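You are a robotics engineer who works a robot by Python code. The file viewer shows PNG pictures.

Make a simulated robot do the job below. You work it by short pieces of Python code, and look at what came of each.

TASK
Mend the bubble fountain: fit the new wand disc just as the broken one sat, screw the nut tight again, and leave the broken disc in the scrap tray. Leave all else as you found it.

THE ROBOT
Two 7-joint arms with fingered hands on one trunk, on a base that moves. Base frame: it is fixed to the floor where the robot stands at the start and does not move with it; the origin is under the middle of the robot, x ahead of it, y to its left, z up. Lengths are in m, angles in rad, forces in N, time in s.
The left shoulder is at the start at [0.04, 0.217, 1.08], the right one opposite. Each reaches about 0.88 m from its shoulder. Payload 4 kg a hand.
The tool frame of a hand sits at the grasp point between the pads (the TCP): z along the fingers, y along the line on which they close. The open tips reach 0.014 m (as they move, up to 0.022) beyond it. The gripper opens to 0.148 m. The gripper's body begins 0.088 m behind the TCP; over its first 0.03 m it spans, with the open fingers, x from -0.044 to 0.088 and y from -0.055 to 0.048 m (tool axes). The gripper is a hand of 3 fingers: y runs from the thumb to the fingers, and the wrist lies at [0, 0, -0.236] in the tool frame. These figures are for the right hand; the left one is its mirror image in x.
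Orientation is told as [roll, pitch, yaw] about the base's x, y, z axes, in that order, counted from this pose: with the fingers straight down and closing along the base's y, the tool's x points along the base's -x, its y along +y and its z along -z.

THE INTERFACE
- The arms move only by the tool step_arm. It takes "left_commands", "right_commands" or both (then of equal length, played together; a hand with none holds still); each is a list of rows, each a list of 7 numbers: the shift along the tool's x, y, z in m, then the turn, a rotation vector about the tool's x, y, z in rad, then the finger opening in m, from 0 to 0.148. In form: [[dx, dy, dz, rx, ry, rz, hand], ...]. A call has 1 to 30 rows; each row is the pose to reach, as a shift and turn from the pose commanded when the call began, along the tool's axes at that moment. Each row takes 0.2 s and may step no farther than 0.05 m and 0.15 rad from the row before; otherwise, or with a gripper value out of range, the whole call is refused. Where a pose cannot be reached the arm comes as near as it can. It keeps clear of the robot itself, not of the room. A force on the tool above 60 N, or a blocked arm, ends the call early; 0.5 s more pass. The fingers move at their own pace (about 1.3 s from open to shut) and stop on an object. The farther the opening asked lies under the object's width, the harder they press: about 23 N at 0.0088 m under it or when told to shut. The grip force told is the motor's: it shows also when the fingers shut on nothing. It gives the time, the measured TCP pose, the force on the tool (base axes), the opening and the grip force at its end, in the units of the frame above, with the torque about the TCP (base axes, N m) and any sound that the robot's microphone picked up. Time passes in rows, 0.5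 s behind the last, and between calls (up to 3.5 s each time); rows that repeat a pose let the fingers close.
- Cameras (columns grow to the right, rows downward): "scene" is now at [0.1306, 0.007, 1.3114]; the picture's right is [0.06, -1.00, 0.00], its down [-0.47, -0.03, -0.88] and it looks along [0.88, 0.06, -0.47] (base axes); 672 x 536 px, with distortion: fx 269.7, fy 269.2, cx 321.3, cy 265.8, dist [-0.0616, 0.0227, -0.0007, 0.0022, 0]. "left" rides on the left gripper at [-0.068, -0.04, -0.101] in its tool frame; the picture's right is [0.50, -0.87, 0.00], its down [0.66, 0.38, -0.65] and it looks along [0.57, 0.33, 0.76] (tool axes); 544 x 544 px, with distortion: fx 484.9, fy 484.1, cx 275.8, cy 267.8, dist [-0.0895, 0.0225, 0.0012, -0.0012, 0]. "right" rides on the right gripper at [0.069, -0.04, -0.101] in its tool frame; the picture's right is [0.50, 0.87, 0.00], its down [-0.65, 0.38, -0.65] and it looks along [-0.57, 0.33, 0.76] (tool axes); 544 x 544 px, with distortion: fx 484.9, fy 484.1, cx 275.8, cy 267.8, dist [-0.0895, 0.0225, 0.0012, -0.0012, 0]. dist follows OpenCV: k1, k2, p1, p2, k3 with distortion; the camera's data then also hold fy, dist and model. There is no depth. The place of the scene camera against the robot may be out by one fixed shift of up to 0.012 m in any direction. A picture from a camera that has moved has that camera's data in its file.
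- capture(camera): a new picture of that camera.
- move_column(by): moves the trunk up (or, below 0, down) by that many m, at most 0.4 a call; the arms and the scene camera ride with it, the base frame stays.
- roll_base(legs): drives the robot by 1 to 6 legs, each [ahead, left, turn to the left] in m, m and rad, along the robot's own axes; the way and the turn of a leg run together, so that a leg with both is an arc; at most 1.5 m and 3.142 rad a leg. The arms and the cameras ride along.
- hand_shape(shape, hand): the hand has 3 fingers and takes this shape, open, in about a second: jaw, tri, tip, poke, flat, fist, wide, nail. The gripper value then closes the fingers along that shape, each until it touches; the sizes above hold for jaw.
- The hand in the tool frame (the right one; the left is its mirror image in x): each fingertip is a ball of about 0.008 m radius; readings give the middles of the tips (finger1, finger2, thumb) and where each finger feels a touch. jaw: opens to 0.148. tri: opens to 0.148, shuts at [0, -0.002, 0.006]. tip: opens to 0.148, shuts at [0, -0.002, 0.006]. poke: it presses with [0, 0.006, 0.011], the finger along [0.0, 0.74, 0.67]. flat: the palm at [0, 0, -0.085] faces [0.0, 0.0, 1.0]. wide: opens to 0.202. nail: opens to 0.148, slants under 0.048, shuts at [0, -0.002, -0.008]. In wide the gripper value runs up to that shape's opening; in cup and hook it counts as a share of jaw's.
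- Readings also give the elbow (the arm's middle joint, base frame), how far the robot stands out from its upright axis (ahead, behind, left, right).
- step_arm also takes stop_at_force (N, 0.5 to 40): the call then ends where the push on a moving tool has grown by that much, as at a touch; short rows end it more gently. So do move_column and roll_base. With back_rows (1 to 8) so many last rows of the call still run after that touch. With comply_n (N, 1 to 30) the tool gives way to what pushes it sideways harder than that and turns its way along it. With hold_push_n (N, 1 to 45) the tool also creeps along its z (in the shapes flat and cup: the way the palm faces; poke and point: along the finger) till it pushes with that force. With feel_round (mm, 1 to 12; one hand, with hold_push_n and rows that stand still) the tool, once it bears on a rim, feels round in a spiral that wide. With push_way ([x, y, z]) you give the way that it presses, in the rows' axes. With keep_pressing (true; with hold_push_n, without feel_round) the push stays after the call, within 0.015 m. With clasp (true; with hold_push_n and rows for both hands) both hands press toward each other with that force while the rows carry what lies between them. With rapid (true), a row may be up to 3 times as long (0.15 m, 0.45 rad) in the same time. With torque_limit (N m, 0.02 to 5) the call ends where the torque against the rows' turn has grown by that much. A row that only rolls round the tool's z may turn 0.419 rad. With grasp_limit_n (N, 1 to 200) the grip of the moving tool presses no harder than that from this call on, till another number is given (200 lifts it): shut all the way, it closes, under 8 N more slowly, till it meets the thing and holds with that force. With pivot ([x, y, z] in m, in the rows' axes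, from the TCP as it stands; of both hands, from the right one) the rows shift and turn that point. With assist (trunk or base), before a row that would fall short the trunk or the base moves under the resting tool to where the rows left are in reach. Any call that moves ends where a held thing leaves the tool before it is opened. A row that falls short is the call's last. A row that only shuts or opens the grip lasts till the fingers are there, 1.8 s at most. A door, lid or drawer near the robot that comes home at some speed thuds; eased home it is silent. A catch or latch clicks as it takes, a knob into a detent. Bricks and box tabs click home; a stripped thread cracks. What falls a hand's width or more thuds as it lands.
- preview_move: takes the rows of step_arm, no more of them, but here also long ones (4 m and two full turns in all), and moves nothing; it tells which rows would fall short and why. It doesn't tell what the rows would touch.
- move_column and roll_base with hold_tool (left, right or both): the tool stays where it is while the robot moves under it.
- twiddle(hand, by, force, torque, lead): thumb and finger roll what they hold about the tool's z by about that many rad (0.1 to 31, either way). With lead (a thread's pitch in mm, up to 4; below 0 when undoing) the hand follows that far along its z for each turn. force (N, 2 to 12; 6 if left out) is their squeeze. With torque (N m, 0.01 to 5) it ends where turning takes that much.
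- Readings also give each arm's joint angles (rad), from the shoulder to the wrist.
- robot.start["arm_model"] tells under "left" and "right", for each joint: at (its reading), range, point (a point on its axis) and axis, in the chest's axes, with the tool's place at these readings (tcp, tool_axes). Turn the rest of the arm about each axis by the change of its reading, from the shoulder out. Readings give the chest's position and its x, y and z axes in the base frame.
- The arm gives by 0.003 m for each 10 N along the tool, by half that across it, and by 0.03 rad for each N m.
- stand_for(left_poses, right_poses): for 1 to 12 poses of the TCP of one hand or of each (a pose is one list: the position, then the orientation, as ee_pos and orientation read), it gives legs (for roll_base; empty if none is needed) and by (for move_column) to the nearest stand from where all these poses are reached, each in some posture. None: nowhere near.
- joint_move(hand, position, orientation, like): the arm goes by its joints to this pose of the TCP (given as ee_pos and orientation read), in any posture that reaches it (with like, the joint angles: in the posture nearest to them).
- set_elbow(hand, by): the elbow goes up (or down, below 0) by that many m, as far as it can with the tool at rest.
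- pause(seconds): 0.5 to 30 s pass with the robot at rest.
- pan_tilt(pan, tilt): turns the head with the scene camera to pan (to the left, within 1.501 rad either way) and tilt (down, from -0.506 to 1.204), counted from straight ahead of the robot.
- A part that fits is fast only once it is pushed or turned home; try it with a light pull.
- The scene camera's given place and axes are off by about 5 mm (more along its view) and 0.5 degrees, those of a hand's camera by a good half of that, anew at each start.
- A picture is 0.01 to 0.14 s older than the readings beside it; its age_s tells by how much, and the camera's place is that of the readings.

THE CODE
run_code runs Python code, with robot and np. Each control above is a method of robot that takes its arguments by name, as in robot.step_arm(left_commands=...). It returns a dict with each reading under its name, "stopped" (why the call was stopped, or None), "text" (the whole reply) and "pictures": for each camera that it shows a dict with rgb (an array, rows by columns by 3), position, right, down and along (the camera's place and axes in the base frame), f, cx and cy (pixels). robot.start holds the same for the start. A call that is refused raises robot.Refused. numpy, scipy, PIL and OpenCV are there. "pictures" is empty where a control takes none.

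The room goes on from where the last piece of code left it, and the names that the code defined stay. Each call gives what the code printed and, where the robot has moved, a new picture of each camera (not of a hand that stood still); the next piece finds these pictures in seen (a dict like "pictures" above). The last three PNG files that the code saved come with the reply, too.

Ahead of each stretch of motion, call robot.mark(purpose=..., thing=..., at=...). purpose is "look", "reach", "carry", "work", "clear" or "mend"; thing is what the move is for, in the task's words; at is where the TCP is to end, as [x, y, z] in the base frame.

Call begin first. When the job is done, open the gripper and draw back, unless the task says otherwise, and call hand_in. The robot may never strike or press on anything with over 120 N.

Request:
begin()

```text
The code runs in /workdir/runs/start0.
time: 0.0
left_ee_pos: [0.4949, 0.2768, 0.9373]
left_orientation: [-0.001, 0.002, 0.0]
left_contact_force: [0.1, -0.4, -0.4]
left_torque: [0.0, -0.03, -0.03]
left_width: 0.148
left_grasp_force: 0.1
left_shape: jaw
left_fingertips: [[-0.0704, 0.0412, 0.006], [0.0717, 0.0406, 0.0066], [0.0006, -0.0819, 0.0061]]
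left_joint angles: [1.819, 0.859, -1.628, 1.747, -2.08, 2.053, -1.367]
left_elbow: [0.2957, 0.4762, 1.1414]
right_ee_pos: [0.4078, -0.196, 0.9554]
right_orientation: [0.0, 0.003, 0.0]
right_contact_force: [0.0, -0.2, 0.2]
right_torque: [-0.02, -0.01, 0.03]
right_width: 0.1479
right_grasp_force: 0.1
right_shape: jaw
right_fingertips: [[0.0712, 0.0411, 0.0053], [-0.0711, 0.0415, 0.0056], [0.0001, -0.0826, 0.0055]]
right_joint angles: [1.672, 0.775, -1.3, 2.098, -2.176, 2.304, 2.091]
right_elbow: [0.3165, -0.4501, 1.1159]
trunk travel left (down, up): [-0.25, 0.256]
robot x, y, heading: [-0.0019, -0.0003, -0.003]
stands out: [0.589, 0.276, 0.543, 0.522]
chest position: [0.0056, 0.0003, 1.0809]
chest axes: [[1.0, 0.0, -0.0044], [0.0, 1.0, -0.0002], [0.0044, 0.0002, 1.0]]
head pan, tilt: [0.065, 0.487]
at 0 s; pictures: scene, right, left
```

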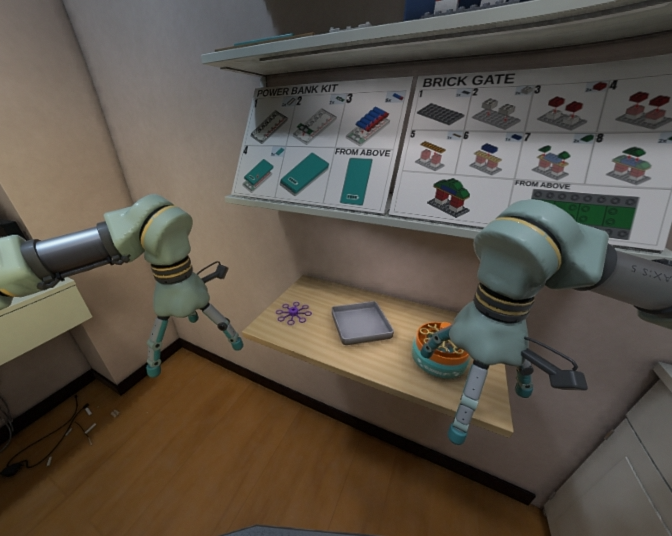

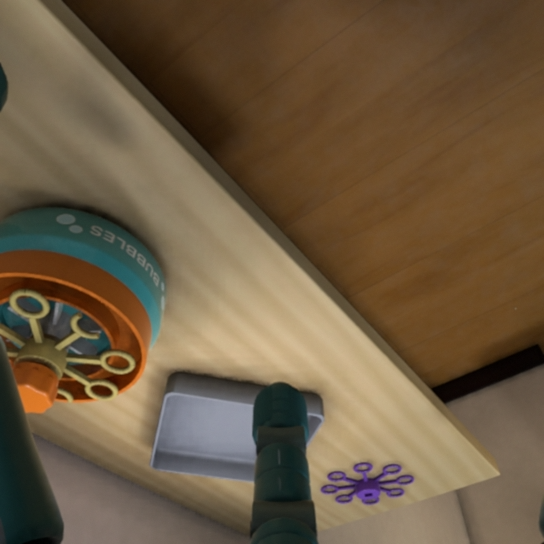

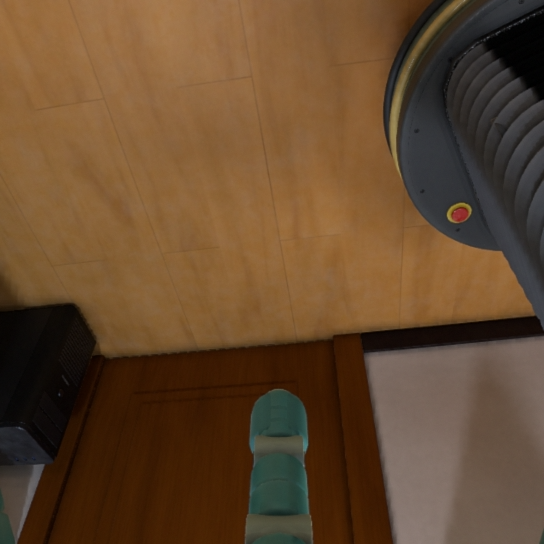

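```python
import cv2, json
from PIL import Image
S=robot.start
print(S.keys())
for k,v in S['pictures'].items():
    print(k,{a:b for a,b in v.items() if a!='rgb'})
print(S['arm_model'])
def crop(p,x0,y0,x1,y1,s,name):
    im=p['rgb'][y0:y1,x0:x1]
    im=cv2.resize(im,None,fx=s,fy=s,interpolation=cv2.INTER_CUBIC)
    Image.fromarray(im).save(name)
crop(S['pictures']['scene'],230,260,530,450,4,'a.png')
crop(S['pictures']['right'],0,190,200,430,5,'b.png')
crop(S['pictures']['right'],300,440,440,530,8,'c.png')
```

```text
dict_keys(['stopped', 'text', 'time', 'left_ee_pos', 'left_orientation', 'left_contact_force', 'left_torque', 'left_width', 'left_grasp_force', 'left_shape', 'left_fingertips', 'left_joint angles', 'left_elbow', 'right_ee_pos', 'right_orientation', 'right_contact_force', 'right_torque', 'right_width', 'right_grasp_force', 'right_shape', 'right_fingertips', 'right_joint angles', 'right_elbow', 'trunk travel left (down, up)', 'robot x, y, heading', 'stands out', 'chest position', 'chest axes', 'head pan, tilt', 'pictures', 'arm_model'])
scene {'position': array([0.1306, 0.007 , 1.3114]), 'right': array([ 0.0639, -0.998 ,  0.    ]), 'down': array([-0.4708, -0.0301, -0.8817]), 'along': array([ 0.8799,  0.0563, -0.4718]), 'f': 269.7, 'cx': 321.3, 'cy': 265.8, 'fy': 269.2, 'dist': array([-0.0616,  0.0227, -0.0007,  0.0022,  0.    ]), 'model': 'radial', 'age_s': 0.049}
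right {'position': array([ 0.3403, -0.2361,  1.0574]), 'right': array([-0.5017,  0.865 ,  0.0011]), 'down': array([0.6553, 0.3791, 0.6533]), 'along': array([ 0.5648,  0.3285, -0.757 ]), 'f': 484.9, 'cx': 275.8, 'cy': 267.8, 'fy': 484.1, 'dist': array([-0.0895,  0.0225,  0.0012, -0.0012,  0.    ]), 'model': 'radial', 'age_s': 0.038}
left {'position': array([0.5627, 0.2381, 1.0396]), 'right': array([-4.995e-01, -8.662e-01, -8.000e-04]), 'down': array([-0.6555,  0.3775,  0.6542]), 'along': array([-0.5664,  0.3273, -0.7563]), 'f': 484.9, 'cx': 275.8, 'cy': 267.8, 'fy': 484.1, 'dist': array([-0.0895,  0.0225,  0.0012, -0.0012,  0.    ]), 'model': 'radial', 'age_s': 0.034}
{'left': {'at': [1.81846, 0.85835, -1.62857, 1.7476, -2.08113, 2.05198, -1.36712], 'range': [[-1.15192, 2.96706], [-0.40143, 2.56563], [-2.56563, 2.56563], [0.03491, 2.51327], [-2.86234, 2.86234], [-2.86234, 2.86234], [-3.00197, 3.00197]], 'point': [[0.0352, 0.1461, 0.001], [0.0352, 0.2163, 0.001], [0.1046, 0.2992, 0.0189], [0.2889, 0.473, 0.0646], [0.3669, 0.423, 0.0792], [0.4846, 0.2765, 0.0983], [0.4851, 0.2766, 0.0433]], 'axis': [[0.0, -1.0, -0.0002], [-0.2494, -0.0002, 0.9684], [-0.6331, -0.7567, -0.1632], [0.2066, 0.038, -0.9777], [-0.623, 0.7756, -0.1015], [0.171, 0.8479, 0.5017], [-0.0078, -0.0003, 1.0]], 'slides': [False, False, False, False, False, False, False], 'tcp': [0.4865, 0.2766, -0.1373], 'tool_axes': [[-1.0, -0.0002, -0.0078], [-0.0002, 1.0, 0.0003], [0.0078, 0.0003, -1.0]]}, 'right': {'at': [1.67168, 0.77528, -1.30062, 2.09858, -2.17695, 2.30296, 2.09073], 'range': [[-1.15192, 2.96706], [-0.40143, 2.56563], [-2.56563, 2.56563], [0.03491, 2.51327], [-2.86234, 2.86234], [-2.86234, 2.86234], [-3.00197, 3.00197]], 'point': [[0.0352, -0.1467, 0.0009], [0.0352, -0.2168, 0.0009], [0.1131, -0.2935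, 0.0091], [0.314, -0.4518, 0.0384], [0.3597, -0.3753, 0.0679], [0.397, -0.1965, 0.1157], [0.3975, -0.1964, 0.0607]], 'axis': [[0.0, -1.0, -0.0002], [0.1051, 0.0002, -0.9945], [0.7103, -0.6999, 0.0749], [-0.2871, -0.1909, 0.9387], [0.1976, 0.9471, 0.253], [-0.4266, 0.7516, -0.5031], [0.0077, 0.0004, -1.0]], 'slides': [False, False, False, False, False, False, False], 'tcp': [0.3988, -0.1964, -0.1199], 'tool_axes': [[-1.0, -0.0004, -0.0077], [-0.0004, 1.0, 0.0004], [0.0077, 0.0004, -1.0]]}}
at 0 s; pictures: a.png, b.png, c.png
```

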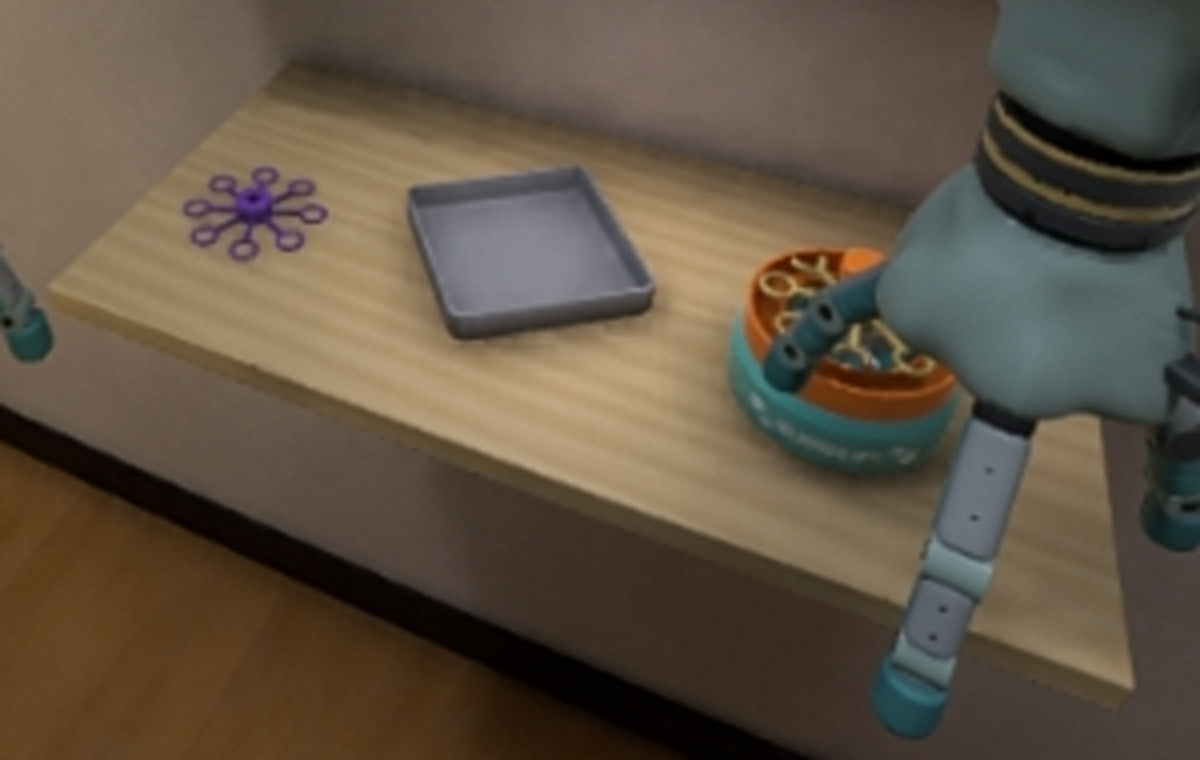

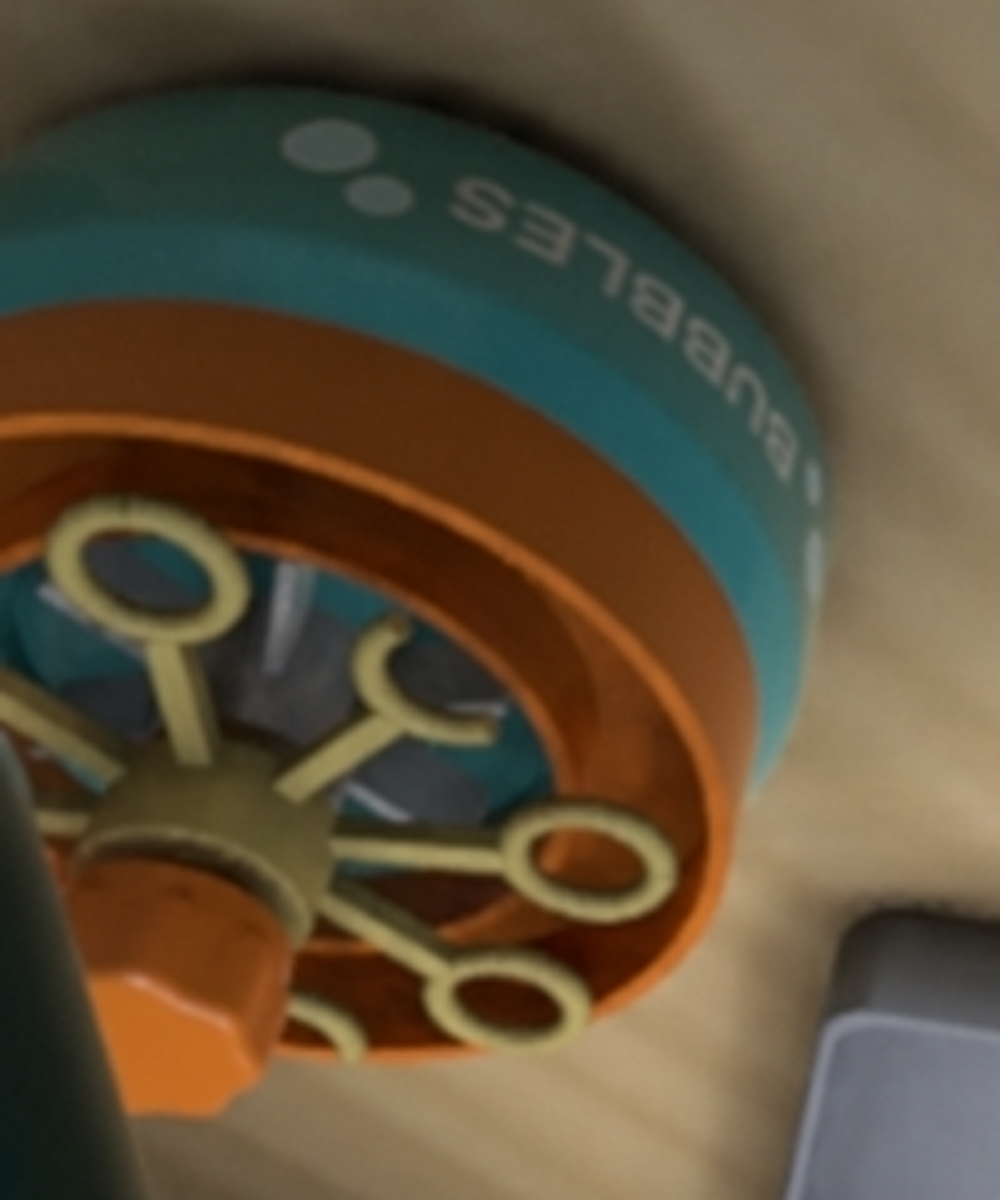

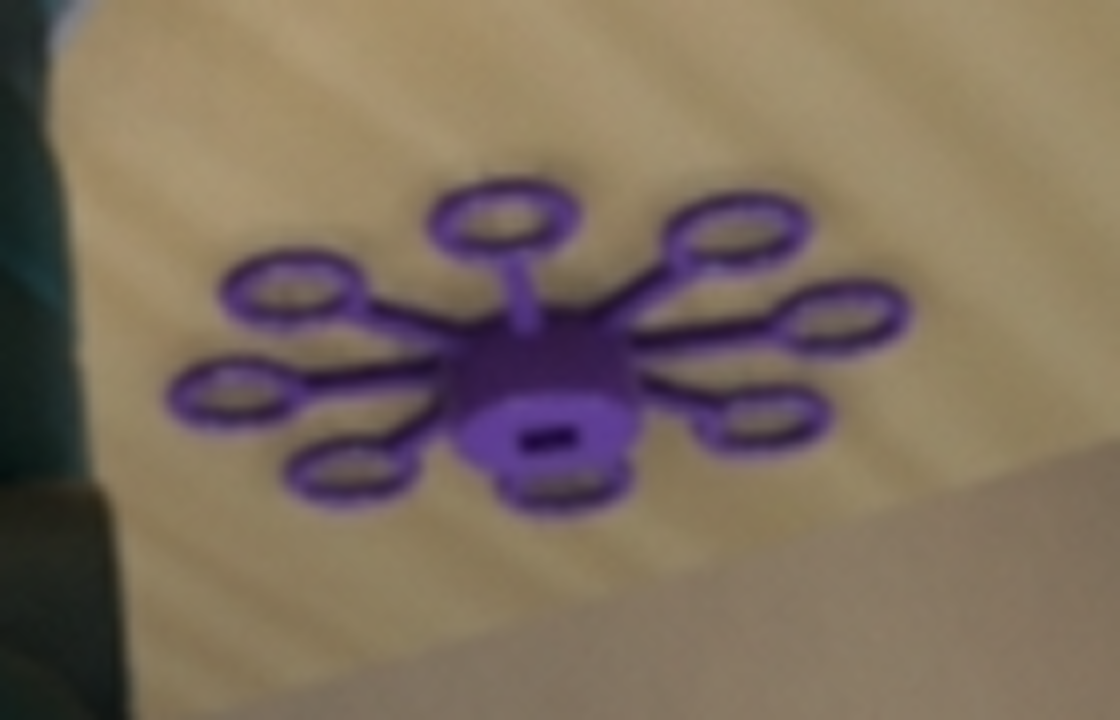

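```python
from scipy.spatial.transform import Rotation as Rot
from scipy.optimize import least_squares
np.set_printoptions(precision=4,suppress=True,linewidth=150)
def K(p): return np.array([[p['f'],0,p['cx']],[0,p.get('fy',p['f']),p['cy']],[0,0,1.]])
def RC(p):
    M=np.array([p['right'],p['down'],p['along']],float).T
    U,_,Vt=np.linalg.svd(M); return U@Vt
def ray(p,u,v):
    n=cv2.undistortPoints(np.array([[[u,v]]],float),K(p),np.array(p['dist'],float))[0,0]
    d=RC(p)@np.array([n[0],n[1],1.]); return np.array(p['position'],float),d/np.linalg.norm(d)
def proj(p,X):
    X=np.atleast_2d(np.array(X,float))
    c=(X-np.array(p['position']))@RC(p)
    uv,_=cv2.projectPoints(c,np.zeros(3),np.zeros(3),K(p),np.array(p['dist'],float))
    return uv[:,0]
def onz(p,u,v,z):
    o,d=ray(p,u,v); return o+d*(z-o[2])/d[2]
def tri(*obs):
    A=np.zeros((3,3));b=np.zeros(3);R=[]
    for p,u,v in obs:
        o,d=ray(p,u,v);M=np.eye(3)-np.outer(d,d);A+=M;b+=M@o;R.append((o,M))
    X=np.linalg.solve(A,b)
    return X,[round(float(np.linalg.norm(M@(X-o))),4) for o,M in R]
s0=S['pictures']['scene'];r0=S['pictures']['right']
print('disc hub top',tri((s0,230+254/4,260+199/4),(r0,300+548/8,440+437/8)))
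print('table corner',tri((s0,230+50/4,260+287/4),(r0,499,474)))
print('nut top',tri((s0,230+862/4,260+259/4),(r0,32,400)))
print('tray corner near-left',tri((s0,230+410/4,260+190/4),(r0,285,480)))
print('tray corner near',tri((s0,230+455/4,260+318/4),(r0,323,415)))
print('tray corner right',tri((s0,230+652/4,260+287/4),(r0,167,393)))
print('tray corner far',tri((s0,230+580/4,260+168/4),(r0,152,467)))
im=cv2.resize(s0['rgb'],None,fx=2,fy=2,interpolation=cv2.INTER_CUBIC);Image.fromarray(im).save('a.png')
```

```text
disc hub top (array([0.7635, 0.1307, 0.8189]), [0.0022, 0.0022])
table corner (array([0.6773, 0.2602, 0.8023]), [0.0017, 0.0017])
nut top (array([ 0.6127, -0.241 ,  0.9065]), [0.0044, 0.0044])
tray corner near-left (array([0.7611, 0.0163, 0.8313]), [0.0051, 0.0051])
tray corner near (array([ 0.6391, -0.0165,  0.8278]), [0.0021, 0.0021])
tray corner right (array([ 0.6764, -0.1452,  0.8272]), [0.0018, 0.0018])
tray corner far (array([ 0.8045, -0.1117,  0.8285]), [0.0025, 0.0025])
at 0 s; pictures: a.png
```

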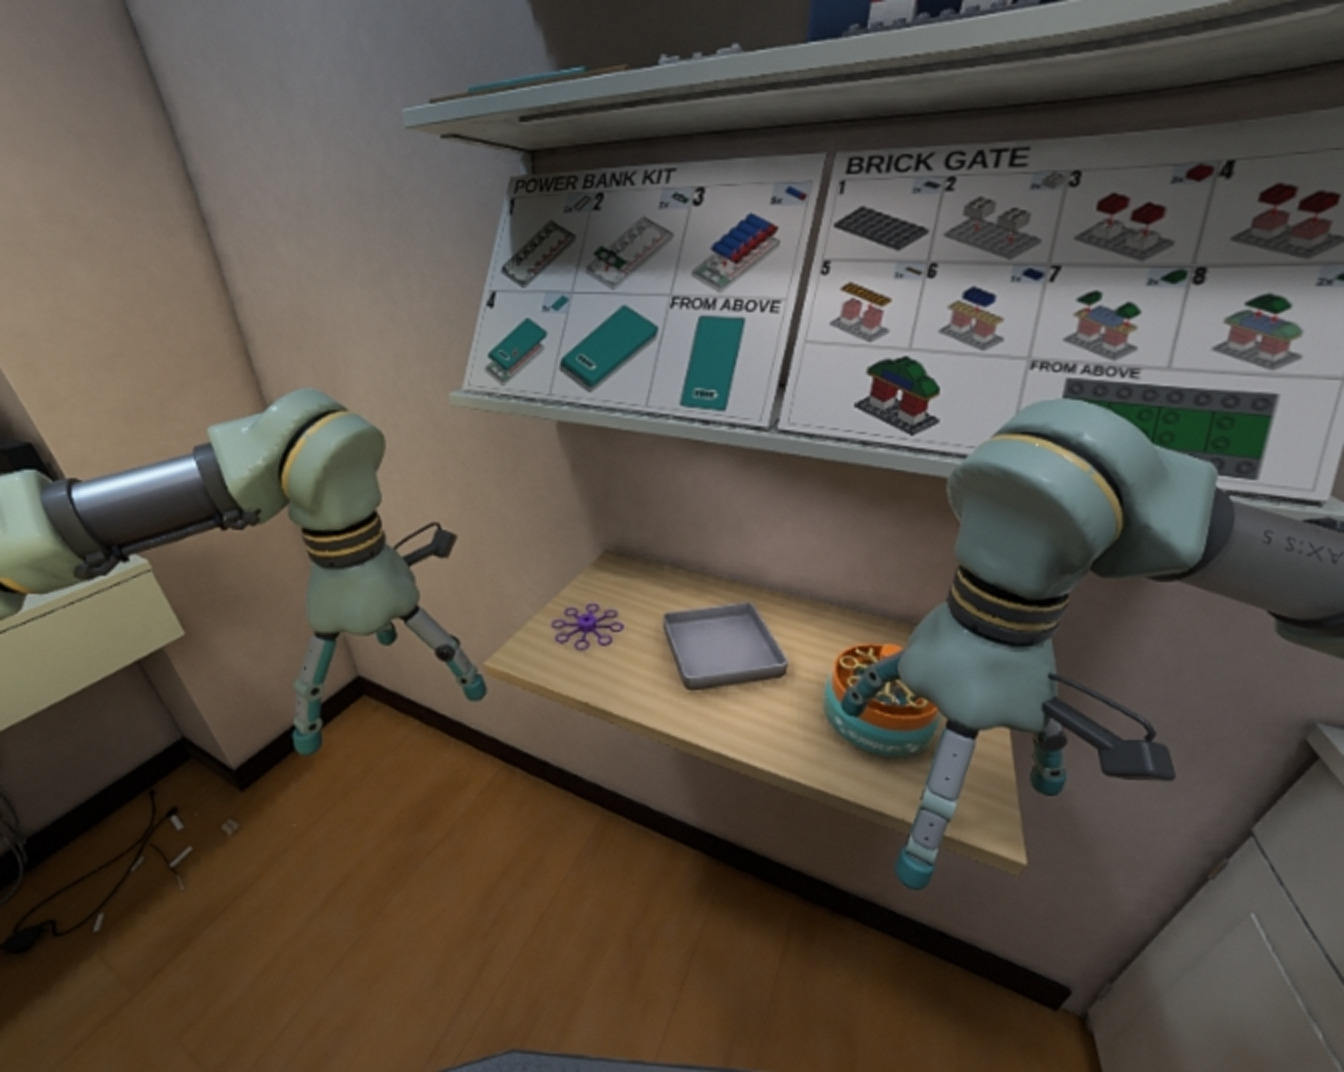

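```python
zt=0.803
A=onz(s0,230+50/4,260+287/4,zt);B=onz(s0,230+295/4,260+60/4,zt);C=onz(s0,230+1133/4,260+688/4,zt)
D=onz(s0,230+910/4,260+208/4,zt)
print(A,B,C,D)
e=(C-A);e/=np.linalg.norm(e);n=np.array([-e[1],e[0],0]);print(e,n,np.arctan2(n[1],n[0]),(B-A)@n,(D-A)@n,(B-A)@e,(C-A)@e)
def onplane(p,u,v,P,nn):
    o,d=ray(p,u,v);return o+d*((P-o)@nn)/(d@nn)
for name,(u,v) in dict(ledge_tip=(451/2,396/2),ledge_wall=(558/2,421/2),ledge_r=(950/2,464/2),ledge_rr=(1340/2,505/2),up_tip=(405/2,110/2),up_wall=(530/2,152/2),up_r=(1100/2,5/2)).items():
    print(name)
    for dd in (0.1,0.15,0.2,0.25,0.29):
        X=onplane(s0,u,v,A+n*dd,n);print('   ',dd,X,(X-A)@e)
crop(s0,200,170,500,290,4,'a.png')
crop(s0,190,0,500,120,4,'b.png')
```

```text
[0.679  0.2603 0.803 ] [1.0013 0.1288 0.803 ] [ 0.4371 -0.3349  0.803 ] [ 0.8057 -0.3665  0.803 ]
[-0.3765 -0.9264  0.    ] [ 0.9264 -0.3765  0.    ] -0.3860361502693392 0.34807191845957547 0.35334523944744145 0.00041435172951292775 0.6424846365258399
ledge_tip
    0.1 [0.8023 0.2981 1.1415] -0.08147020992335795
    0.15 [0.8678 0.3265 1.125 ] -0.13243584238404651
    0.2 [0.9333 0.3549 1.1084] -0.18340147484473526
    0.25 [0.9989 0.3833 1.0918] -0.23436710730542384
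    0.29 [1.0513 0.406  1.0786] -0.2751396132739748
ledge_wall
    0.1 [0.7404 0.1457 1.1286] 0.08305945529084528
    0.15 [0.7998 0.1592 1.1108] 0.04813963534940653
    0.2 [0.8593 0.1727 1.0929] 0.013219815407967572
    0.25 [0.9188 0.1862 1.0751] -0.02170000453347124
    0.29 [0.9664 0.1971 1.0608] -0.049635860486622344
ledge_r
    0.1 [ 0.586  -0.2341  1.1438] 0.49298541387437583
    0.15 [ 0.6304 -0.2576  1.1274] 0.4980437648581717
    0.2 [ 0.6749 -0.2811  1.1111] 0.5031021158419677
    0.25 [ 0.7193 -0.3046  1.0948] 0.5081604668257635
    0.29 [ 0.7548 -0.3234  1.0817] 0.5122071476128003
ledge_rr
    0.1 [ 0.4941 -0.4604  1.154 ] 0.7372419240595866
    0.15 [ 0.5295 -0.5059  1.1387] 0.7661214757000271
    0.2 [ 0.565  -0.5515  1.1233] 0.7950010273404678
    0.25 [ 0.6004 -0.5971  1.108 ] 0.8238805789809084
    0.29 [ 0.6288 -0.6336  1.0957] 0.8469842202932609
up_tip
    0.1 [0.8037 0.3014 1.445 ] -0.08504524632469078
    0.15 [0.8693 0.3301 1.4581] -0.13635953544720741
    0.2 [0.935  0.3588 1.4711] -0.1876738245697242
    0.25 [1.0006 0.3875 1.4841] -0.23898811369224088
    0.29 [1.0531 0.4105 1.4946] -0.28003954499025435
up_wall
    0.1 [0.7447 0.1564 1.3965] 0.07147897135961243
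    0.15 [0.8046 0.171  1.4048] 0.03542976071649779
    0.2 [0.8645 0.1855 1.4131] -0.0006194499266168362
    0.25 [0.9244 0.2001 1.4214] -0.03666866056973147
    0.29 [0.9723 0.2118 1.428 ] -0.06550802908422314
up_r
    0.1 [ 0.5821 -0.2438  1.4453] 0.503488127810539
    0.15 [ 0.6261 -0.2683  1.4583] 0.5095707596043857
    0.2 [ 0.6701 -0.2927  1.4714] 0.5156533913982323
    0.25 [ 0.7142 -0.3172  1.4844] 0.521736023192079
    0.29 [ 0.7494 -0.3368  1.4949] 0.5266021286271563
at 0 s; pictures: a.png, b.png
```

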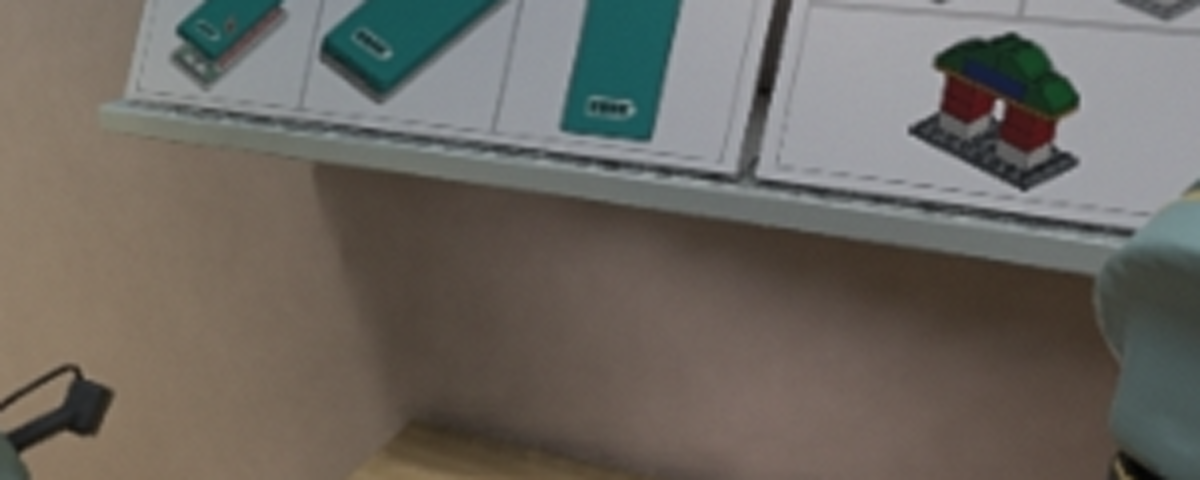

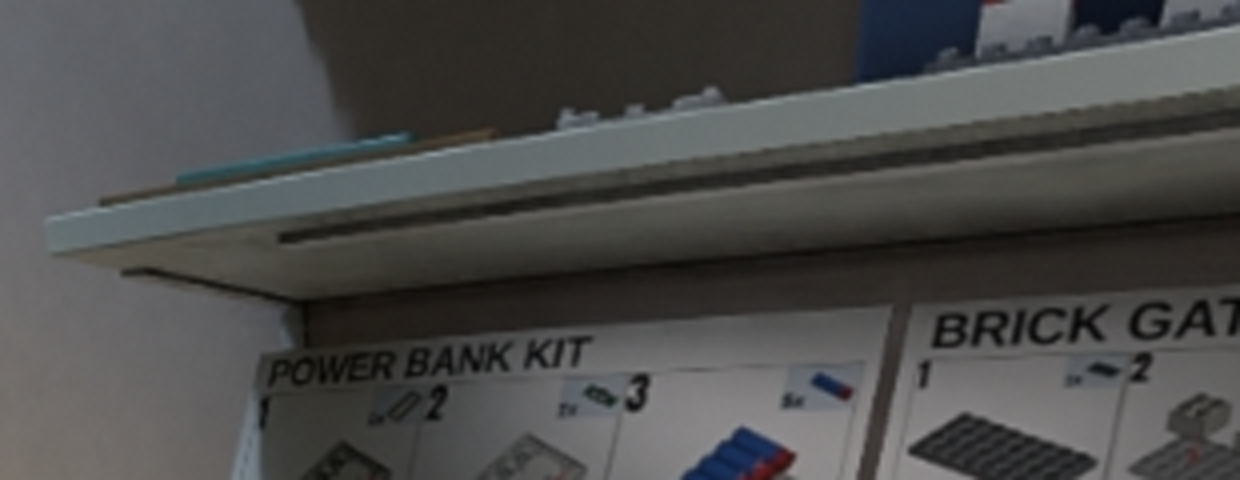

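```python
pts=dict(TL=(512/2,177/2),BL=(464/2,390/2),TR=(826/2,153/2),BR=(774/2,426/2))
for ntop in (0.35,0.33,0.3,0.27):
  for a,b in (('TL','BL'),('TR','BR')):
    T=onplane(s0,*pts[a],A+n*ntop,n)
    Bm=onplane(s0,*pts[b],T,e)
    print(ntop,a,'e',round((T-A)@e,3),'ztop',round(T[2],3),'bottom n',round((Bm-A)@n,3),'z',round(Bm[2],3))
print([m for m in dir(robot) if not m.startswith('_')])
```

```text
0.35 TL e -0.145 ztop 1.409 bottom n 0.19 z 1.124
0.35 TR e 0.308 ztop 1.412 bottom n 0.229 z 1.117
0.33 TL e -0.129 ztop 1.406 bottom n 0.174 z 1.128
0.33 TR e 0.312 ztop 1.41 bottom n 0.212 z 1.122
0.3 TL e -0.106 ztop 1.402 bottom n 0.15 z 1.136
0.3 TR e 0.317 ztop 1.406 bottom n 0.187 z 1.13
0.27 TL e -0.083 ztop 1.399 bottom n 0.127 z 1.143
0.27 TR e 0.322 ztop 1.402 bottom n 0.162 z 1.137
['Refused', 'start']
at 0 s; pictures: none, as the robot has not moved
```

```python
for nm,(u,v) in dict(corner=(360/2,690/2),pil=(240/2,785/2),cab=(1090/2,1025/2)).items():
    X=onz(s0,u,v,0);print(nm,X,'n',(X-A)@n,'e',(X-A)@e)
robot.mark(purpose="reach",thing="bubble fountain",at=[0.41,-0.36,0.955])
r=robot.roll_base(legs=[[0.11,-0.02,-0.383]])
print(r['text'])
```

```text
corner [1.3819 1.044  0.    ] n 0.3561105774290475 e -0.9907172449785546
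pil [0.999  1.1949 0.    ] n -0.05549446801667941 e -0.9862860624063905
cab [ 0.6161 -0.821   0.    ] n 0.34888859625017005 e 1.025398065317367
time: 2.0
left_ee_pos: [0.6667, 0.0302, 0.9356]
left_orientation: [0.0, 0.004, -0.385]
left_contact_force: [-0.3, 0.3, 0.5]
left_torque: [0.01, -0.01, 0.04]
left_width: 0.148
left_grasp_force: 0.0
left_shape: jaw
left_fingertips: [[-0.0704, 0.0412, 0.006], [0.0717, 0.0406, 0.0066], [0.0006, -0.0819, 0.0061]]
left_joint angles: [1.817, 0.857, -1.63, 1.745, -2.08, 2.051, -1.368]
left_elbow: [0.5548, 0.2876, 1.1402]
right_ee_pos: [0.4092, -0.3748, 0.954]
right_orientation: [0.0, 0.003, -0.384]
right_contact_force: [0.2, 1.1, 0.4]
right_torque: [-0.03, 0.01, 0.02]
right_width: 0.1479
right_grasp_force: 0.1
right_shape: jaw
right_fingertips: [[0.0712, 0.0411, 0.0053], [-0.0711, 0.0415, 0.0056], [0.0001, -0.0826, 0.0055]]
right_joint angles: [1.672, 0.773, -1.302, 2.096, -2.176, 2.304, 2.089]
right_elbow: [0.2291, -0.577, 1.1154]
trunk travel left (down, up): [-0.25, 0.256]
robot x, y, heading: [0.103, -0.041, -0.381]
stands out: [0.591, 0.276, 0.543, 0.522]
chest position: [0.1084, -0.0428, 1.0802]
chest axes: [[0.9271, -0.3747, -0.0051], [0.3747, 0.9271, 0.0], [0.0048, -0.0019, 1.0]]
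head pan, tilt: [0.065, 0.487]
at 2 s; pictures: scene, right, left
```

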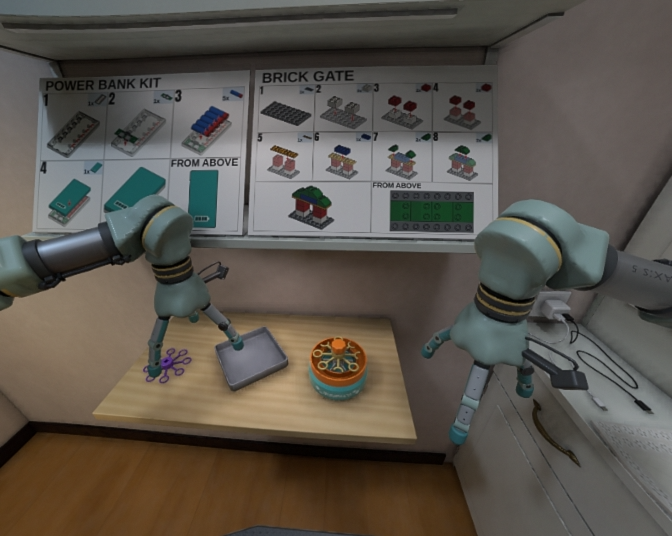

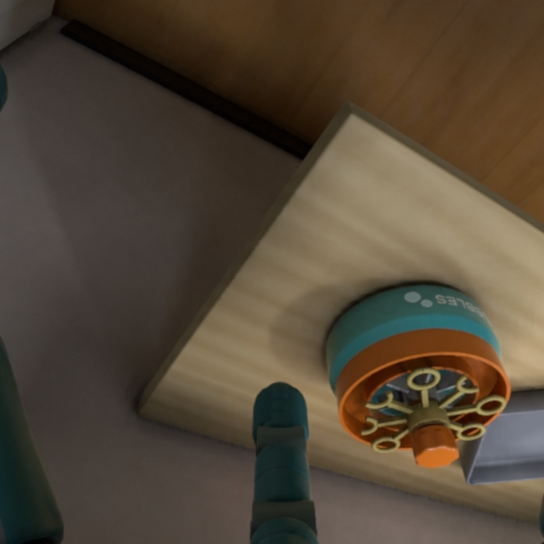

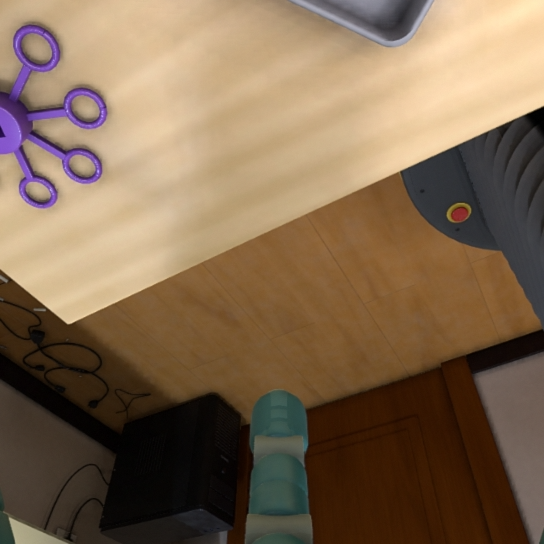

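```python
s1,r1,l1=seen['scene'],seen['right'],seen['left']
last=r
for p in (s1,r1,l1): print({a:b for a,b in p.items() if a in('position','right','down','along')})
crop(r1,315,275,525,485,5,'a.png')
crop(s1,290,320,390,410,10,'b.png')
crop(s1,180,50,380,270,5,'c.png')
```

```text
{'position': array([ 0.2285, -0.0834,  1.3113]), 'right': array([-0.3147, -0.9492, -0.0003]), 'down': array([-0.4483,  0.1489, -0.8814]), 'along': array([ 0.8366, -0.2773, -0.4724])}
{'position': array([ 0.3313, -0.3862,  1.0551]), 'right': array([-0.1401,  0.9901,  0.0002]), 'down': array([0.752 , 0.1063, 0.6505]), 'along': array([ 0.6441,  0.0914, -0.7595])}
{'position': array([ 0.7159, -0.031 ,  1.0378]), 'right': array([-0.7871, -0.6168,  0.0019]), 'down': array([-0.4642,  0.5944,  0.6566]), 'along': array([-0.4061,  0.5159, -0.7543])}
at 2 s; pictures: a.png, b.png, c.png
```

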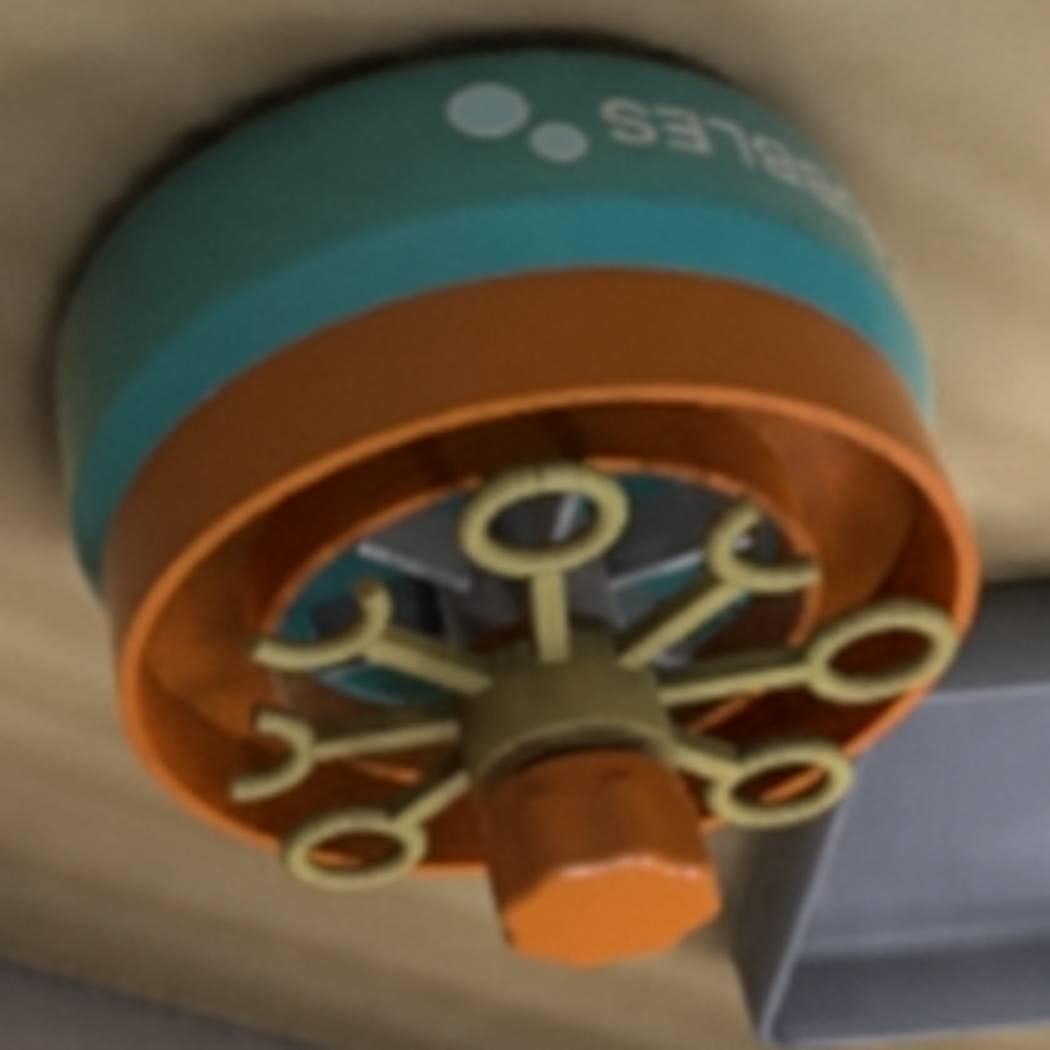

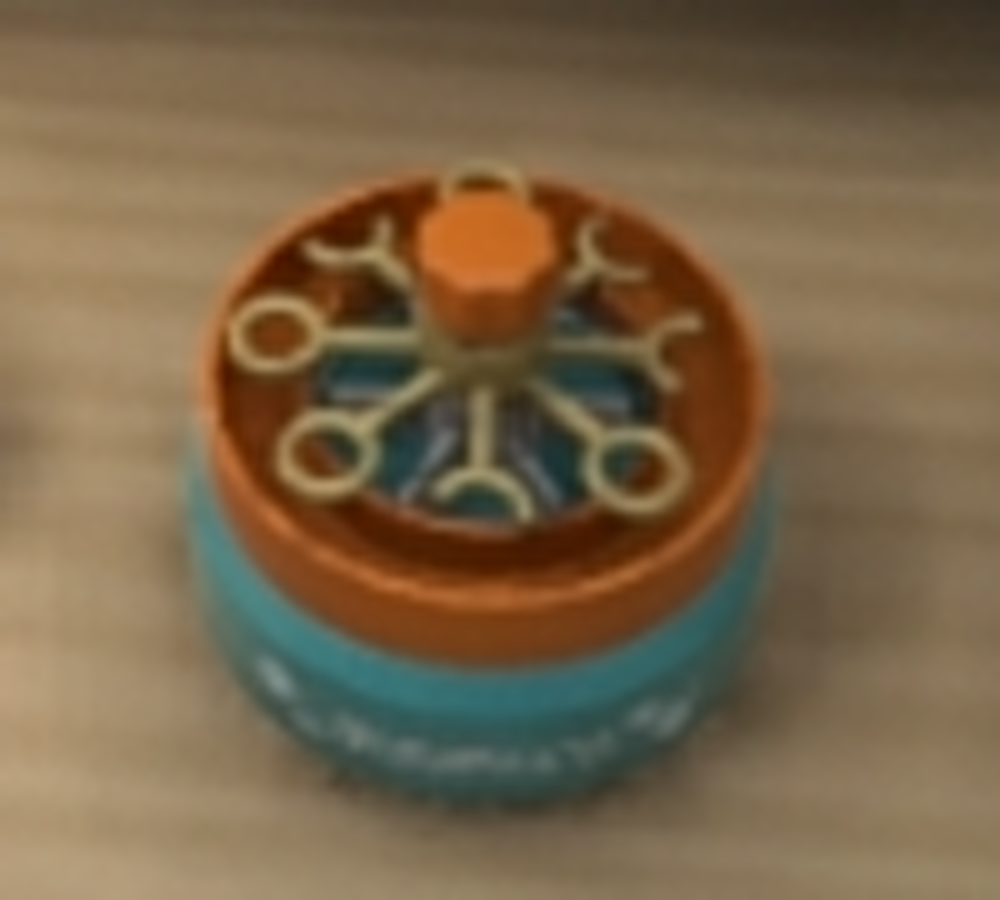

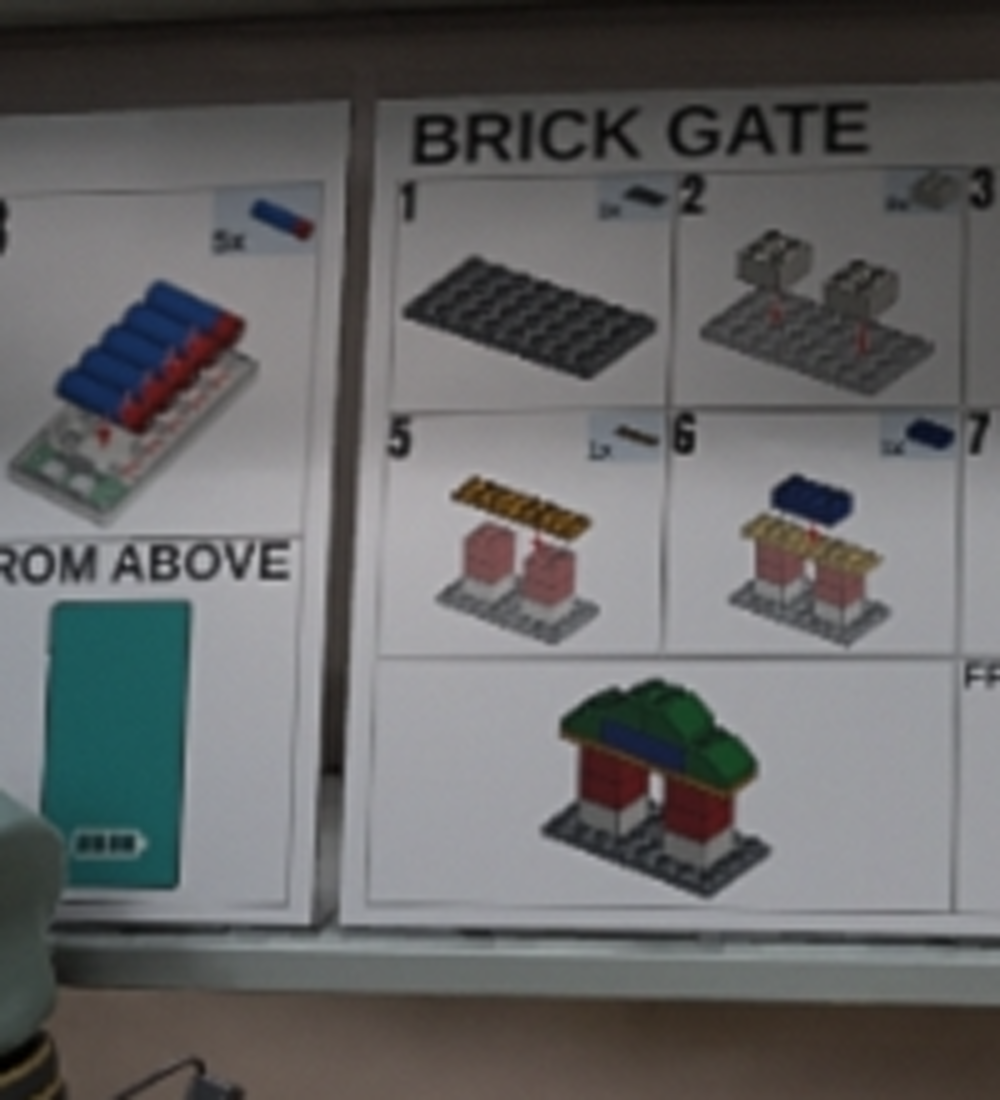

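```python
crop(s0,330,60,530,280,5,'a.png')
crop(l1,0,10,130,220,5,'b.png')
crop(s1,85,300,305,440,5,'c.png')
```

```text
at 2 s; pictures: a.png, b.png, c.png
```

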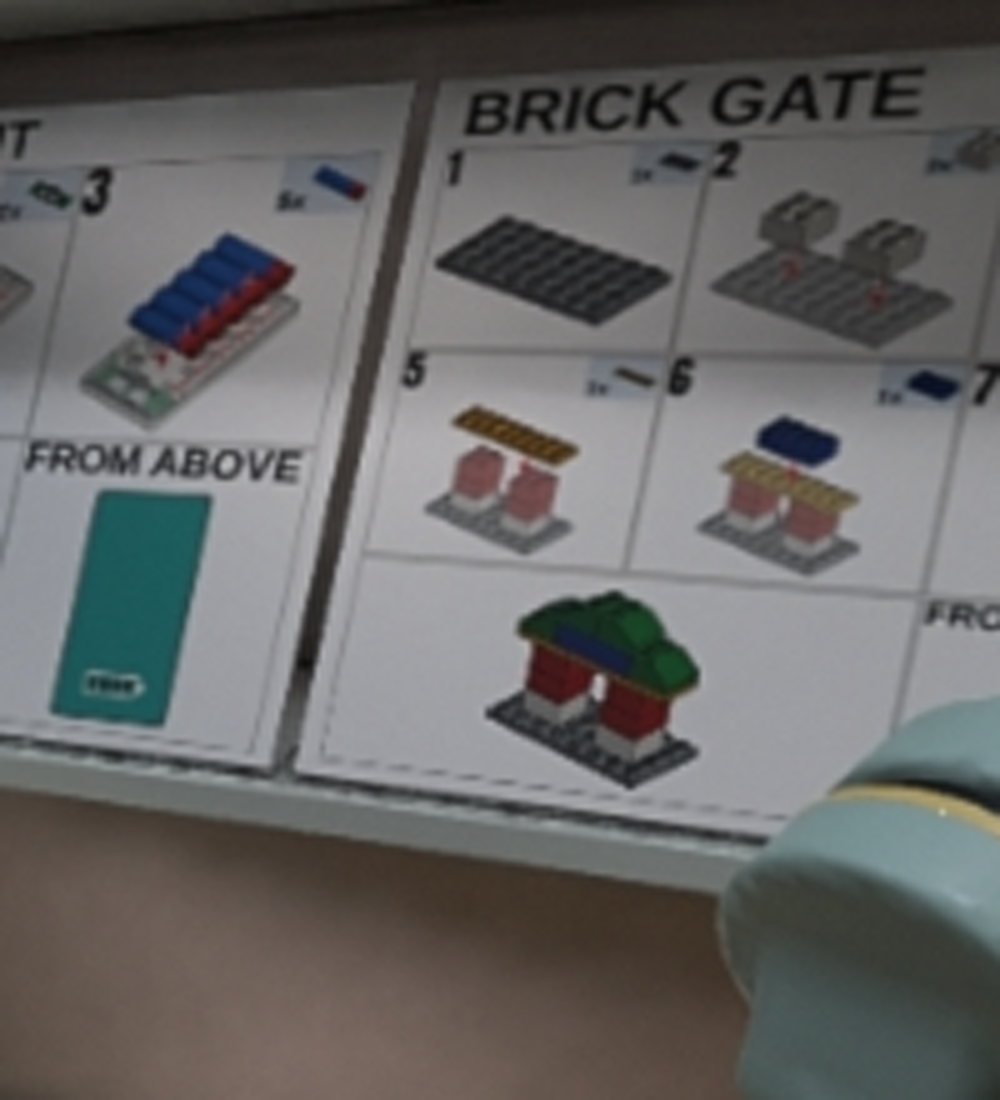

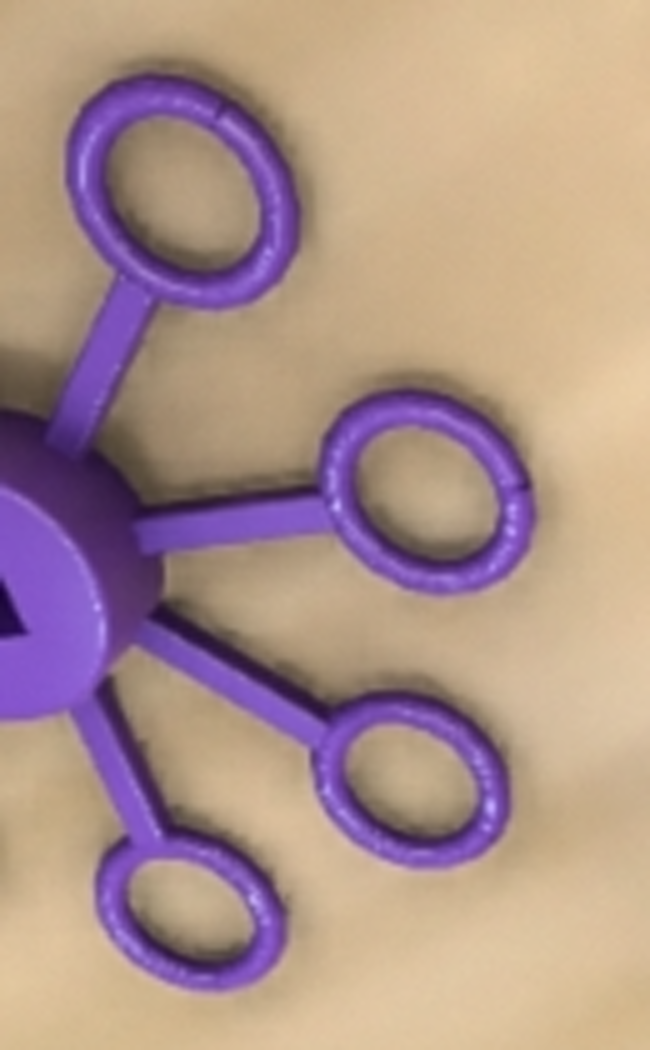

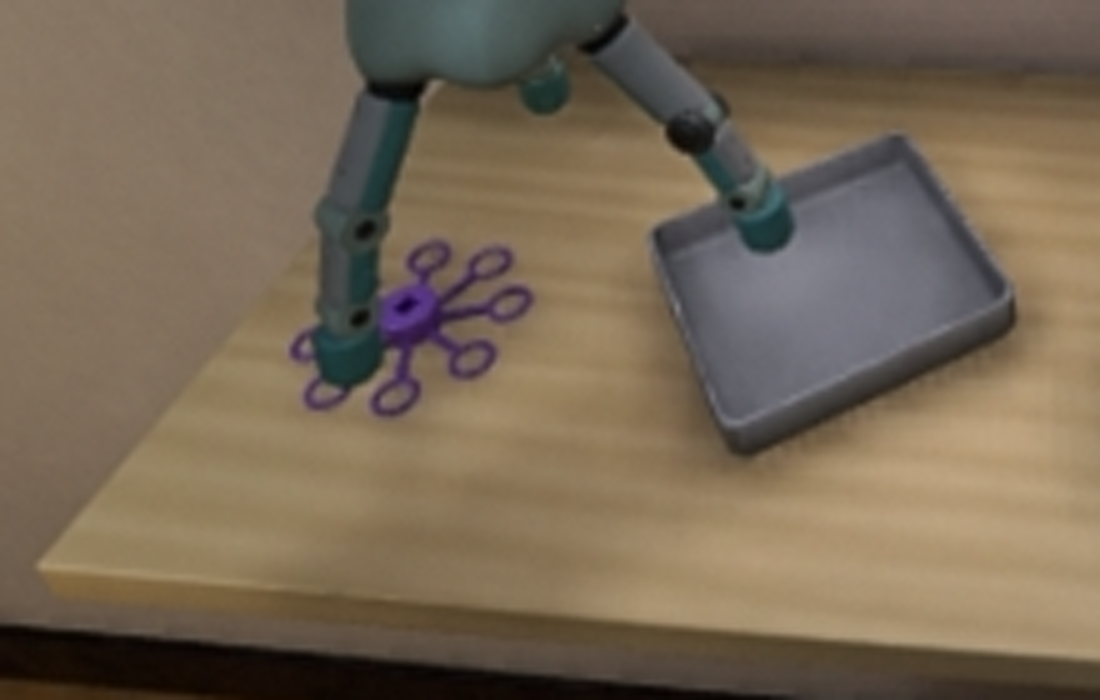

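```python
def cp(x0,y0,s): return lambda X,Y:(x0+(X+.5)/s-.5,y0+(Y+.5)/s-.5)
def ne(X): return np.array([(X-A)@n,(X-A)@e,X[2]])
a0=cp(330,60,5);a1=cp(180,50,5)
for nm,p0,p1 in [('card BR',(274,768),(309,925)),('card2 BL',(297,772),(341,926)),('TR',(416,82),(350,100)),('TL2',(441,81),(378,101)),('gate tip',(630,786),(709,895)),('bank',(163,724),(177,886))]:
    X,er=tri((s0,*a0(*p0)),(s1,*a1(*p1)));print(nm,ne(X),er)
# ledge front edge rays
for nn in (0.16,0.18,0.2,0.22,0.24):
    print(nn,ne(onplane(s0,*a0(280,782),A+n*nn,n)),ne(onplane(s1,*a1(320,945),A+n*nn,n)),'| bottom',ne(onplane(s0,*a0(275,822),A+n*nn,n)),ne(onplane(s1,*a1(320,993),A+n*nn,n)))
b0=cp(0,190,5);b1=cp(315,275,5);bs=cp(290,320,10)
print('nut top',tri((r1,*b1(611,910)),(s1,*bs(487,243))))
print('ring a',tri((r0,*b0(148,570)),(r1,*b1(545,520))),tri((r1,*b1(545,520)),(s1,*bs(636,470))))
print('ring b',tri((r0,*b0(590,862)),(r1,*b1(882,652))),tri((r1,*b1(882,652)),(s1,*bs(325,455))))
print('ring c',tri((r0,*b0(507,1000)),(r1,*b1(781,785))),tri((r1,*b1(781,785)),(s1,*bs(276,333))))
print('corner',tri((r1,352,113),(s1,416,436)))
print('corner L',tri((r0,499,474),(l1,68,323)),tri((s1,*cp(85,300,5)(38,567)),(l1,68,323)))
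```

```text
card BR [0.1238 0.3255 1.1464] [0.0015, 0.0015]
card2 BL [0.1313 0.3336 1.1435] [0.0018, 0.0018]
TR [0.2984 0.3164 1.4046] [0.0017, 0.0017]
TL2 [0.2993 0.3267 1.4043] [0.002, 0.002]
gate tip [0.1423 0.4587 1.1529] [0.0016, 0.0016]
bank [0.1446 0.271  1.1523] [0.002, 0.002]
0.16 [0.16   0.3202 1.1308] [0.16   0.3149 1.1226] | bottom [0.16   0.32   1.1124] [0.16   0.3123 1.1031]
0.18 [0.18   0.316  1.1245] [0.18   0.3072 1.1141] | bottom [0.18   0.3158 1.1055] [0.18   0.3044 1.0938]
0.2 [0.2    0.3118 1.1182] [0.2    0.2995 1.1057] | bottom [0.2    0.3116 1.0985] [0.2    0.2966 1.0845]
0.22 [0.22   0.3076 1.1119] [0.22   0.2918 1.0973] | bottom [0.22   0.3073 1.0916] [0.22   0.2887 1.0752]
0.24 [0.24   0.3034 1.1056] [0.24   0.284  1.0888] | bottom [0.24   0.3031 1.0846] [0.24   0.2809 1.0659]
nut top (array([ 0.6058, -0.2445,  0.9055]), [0.0034, 0.0034])
ring a (array([ 0.5645, -0.2598,  0.8739]), [0.0015, 0.0015]) (array([ 0.5645, -0.2617,  0.8762]), [0.0035, 0.0035])
ring b (array([ 0.5894, -0.2018,  0.8728]), [0.0018, 0.0018]) (array([ 0.589 , -0.204 ,  0.8749]), [0.0035, 0.0035])
ring c (array([ 0.6222, -0.2025,  0.8736]), [0.0017, 0.0017]) (array([ 0.623 , -0.2042,  0.8753]), [0.0038, 0.0038])
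corner (array([ 0.4305, -0.332 ,  0.812 ]), [0.0041, 0.0041])
corner L (array([0.676 , 0.2621, 0.8022]), [0.0019, 0.0019]) (array([0.6754, 0.2576, 0.8056]), [0.002, 0.002])
at 2 s; pictures: none, as the robot has not moved
```

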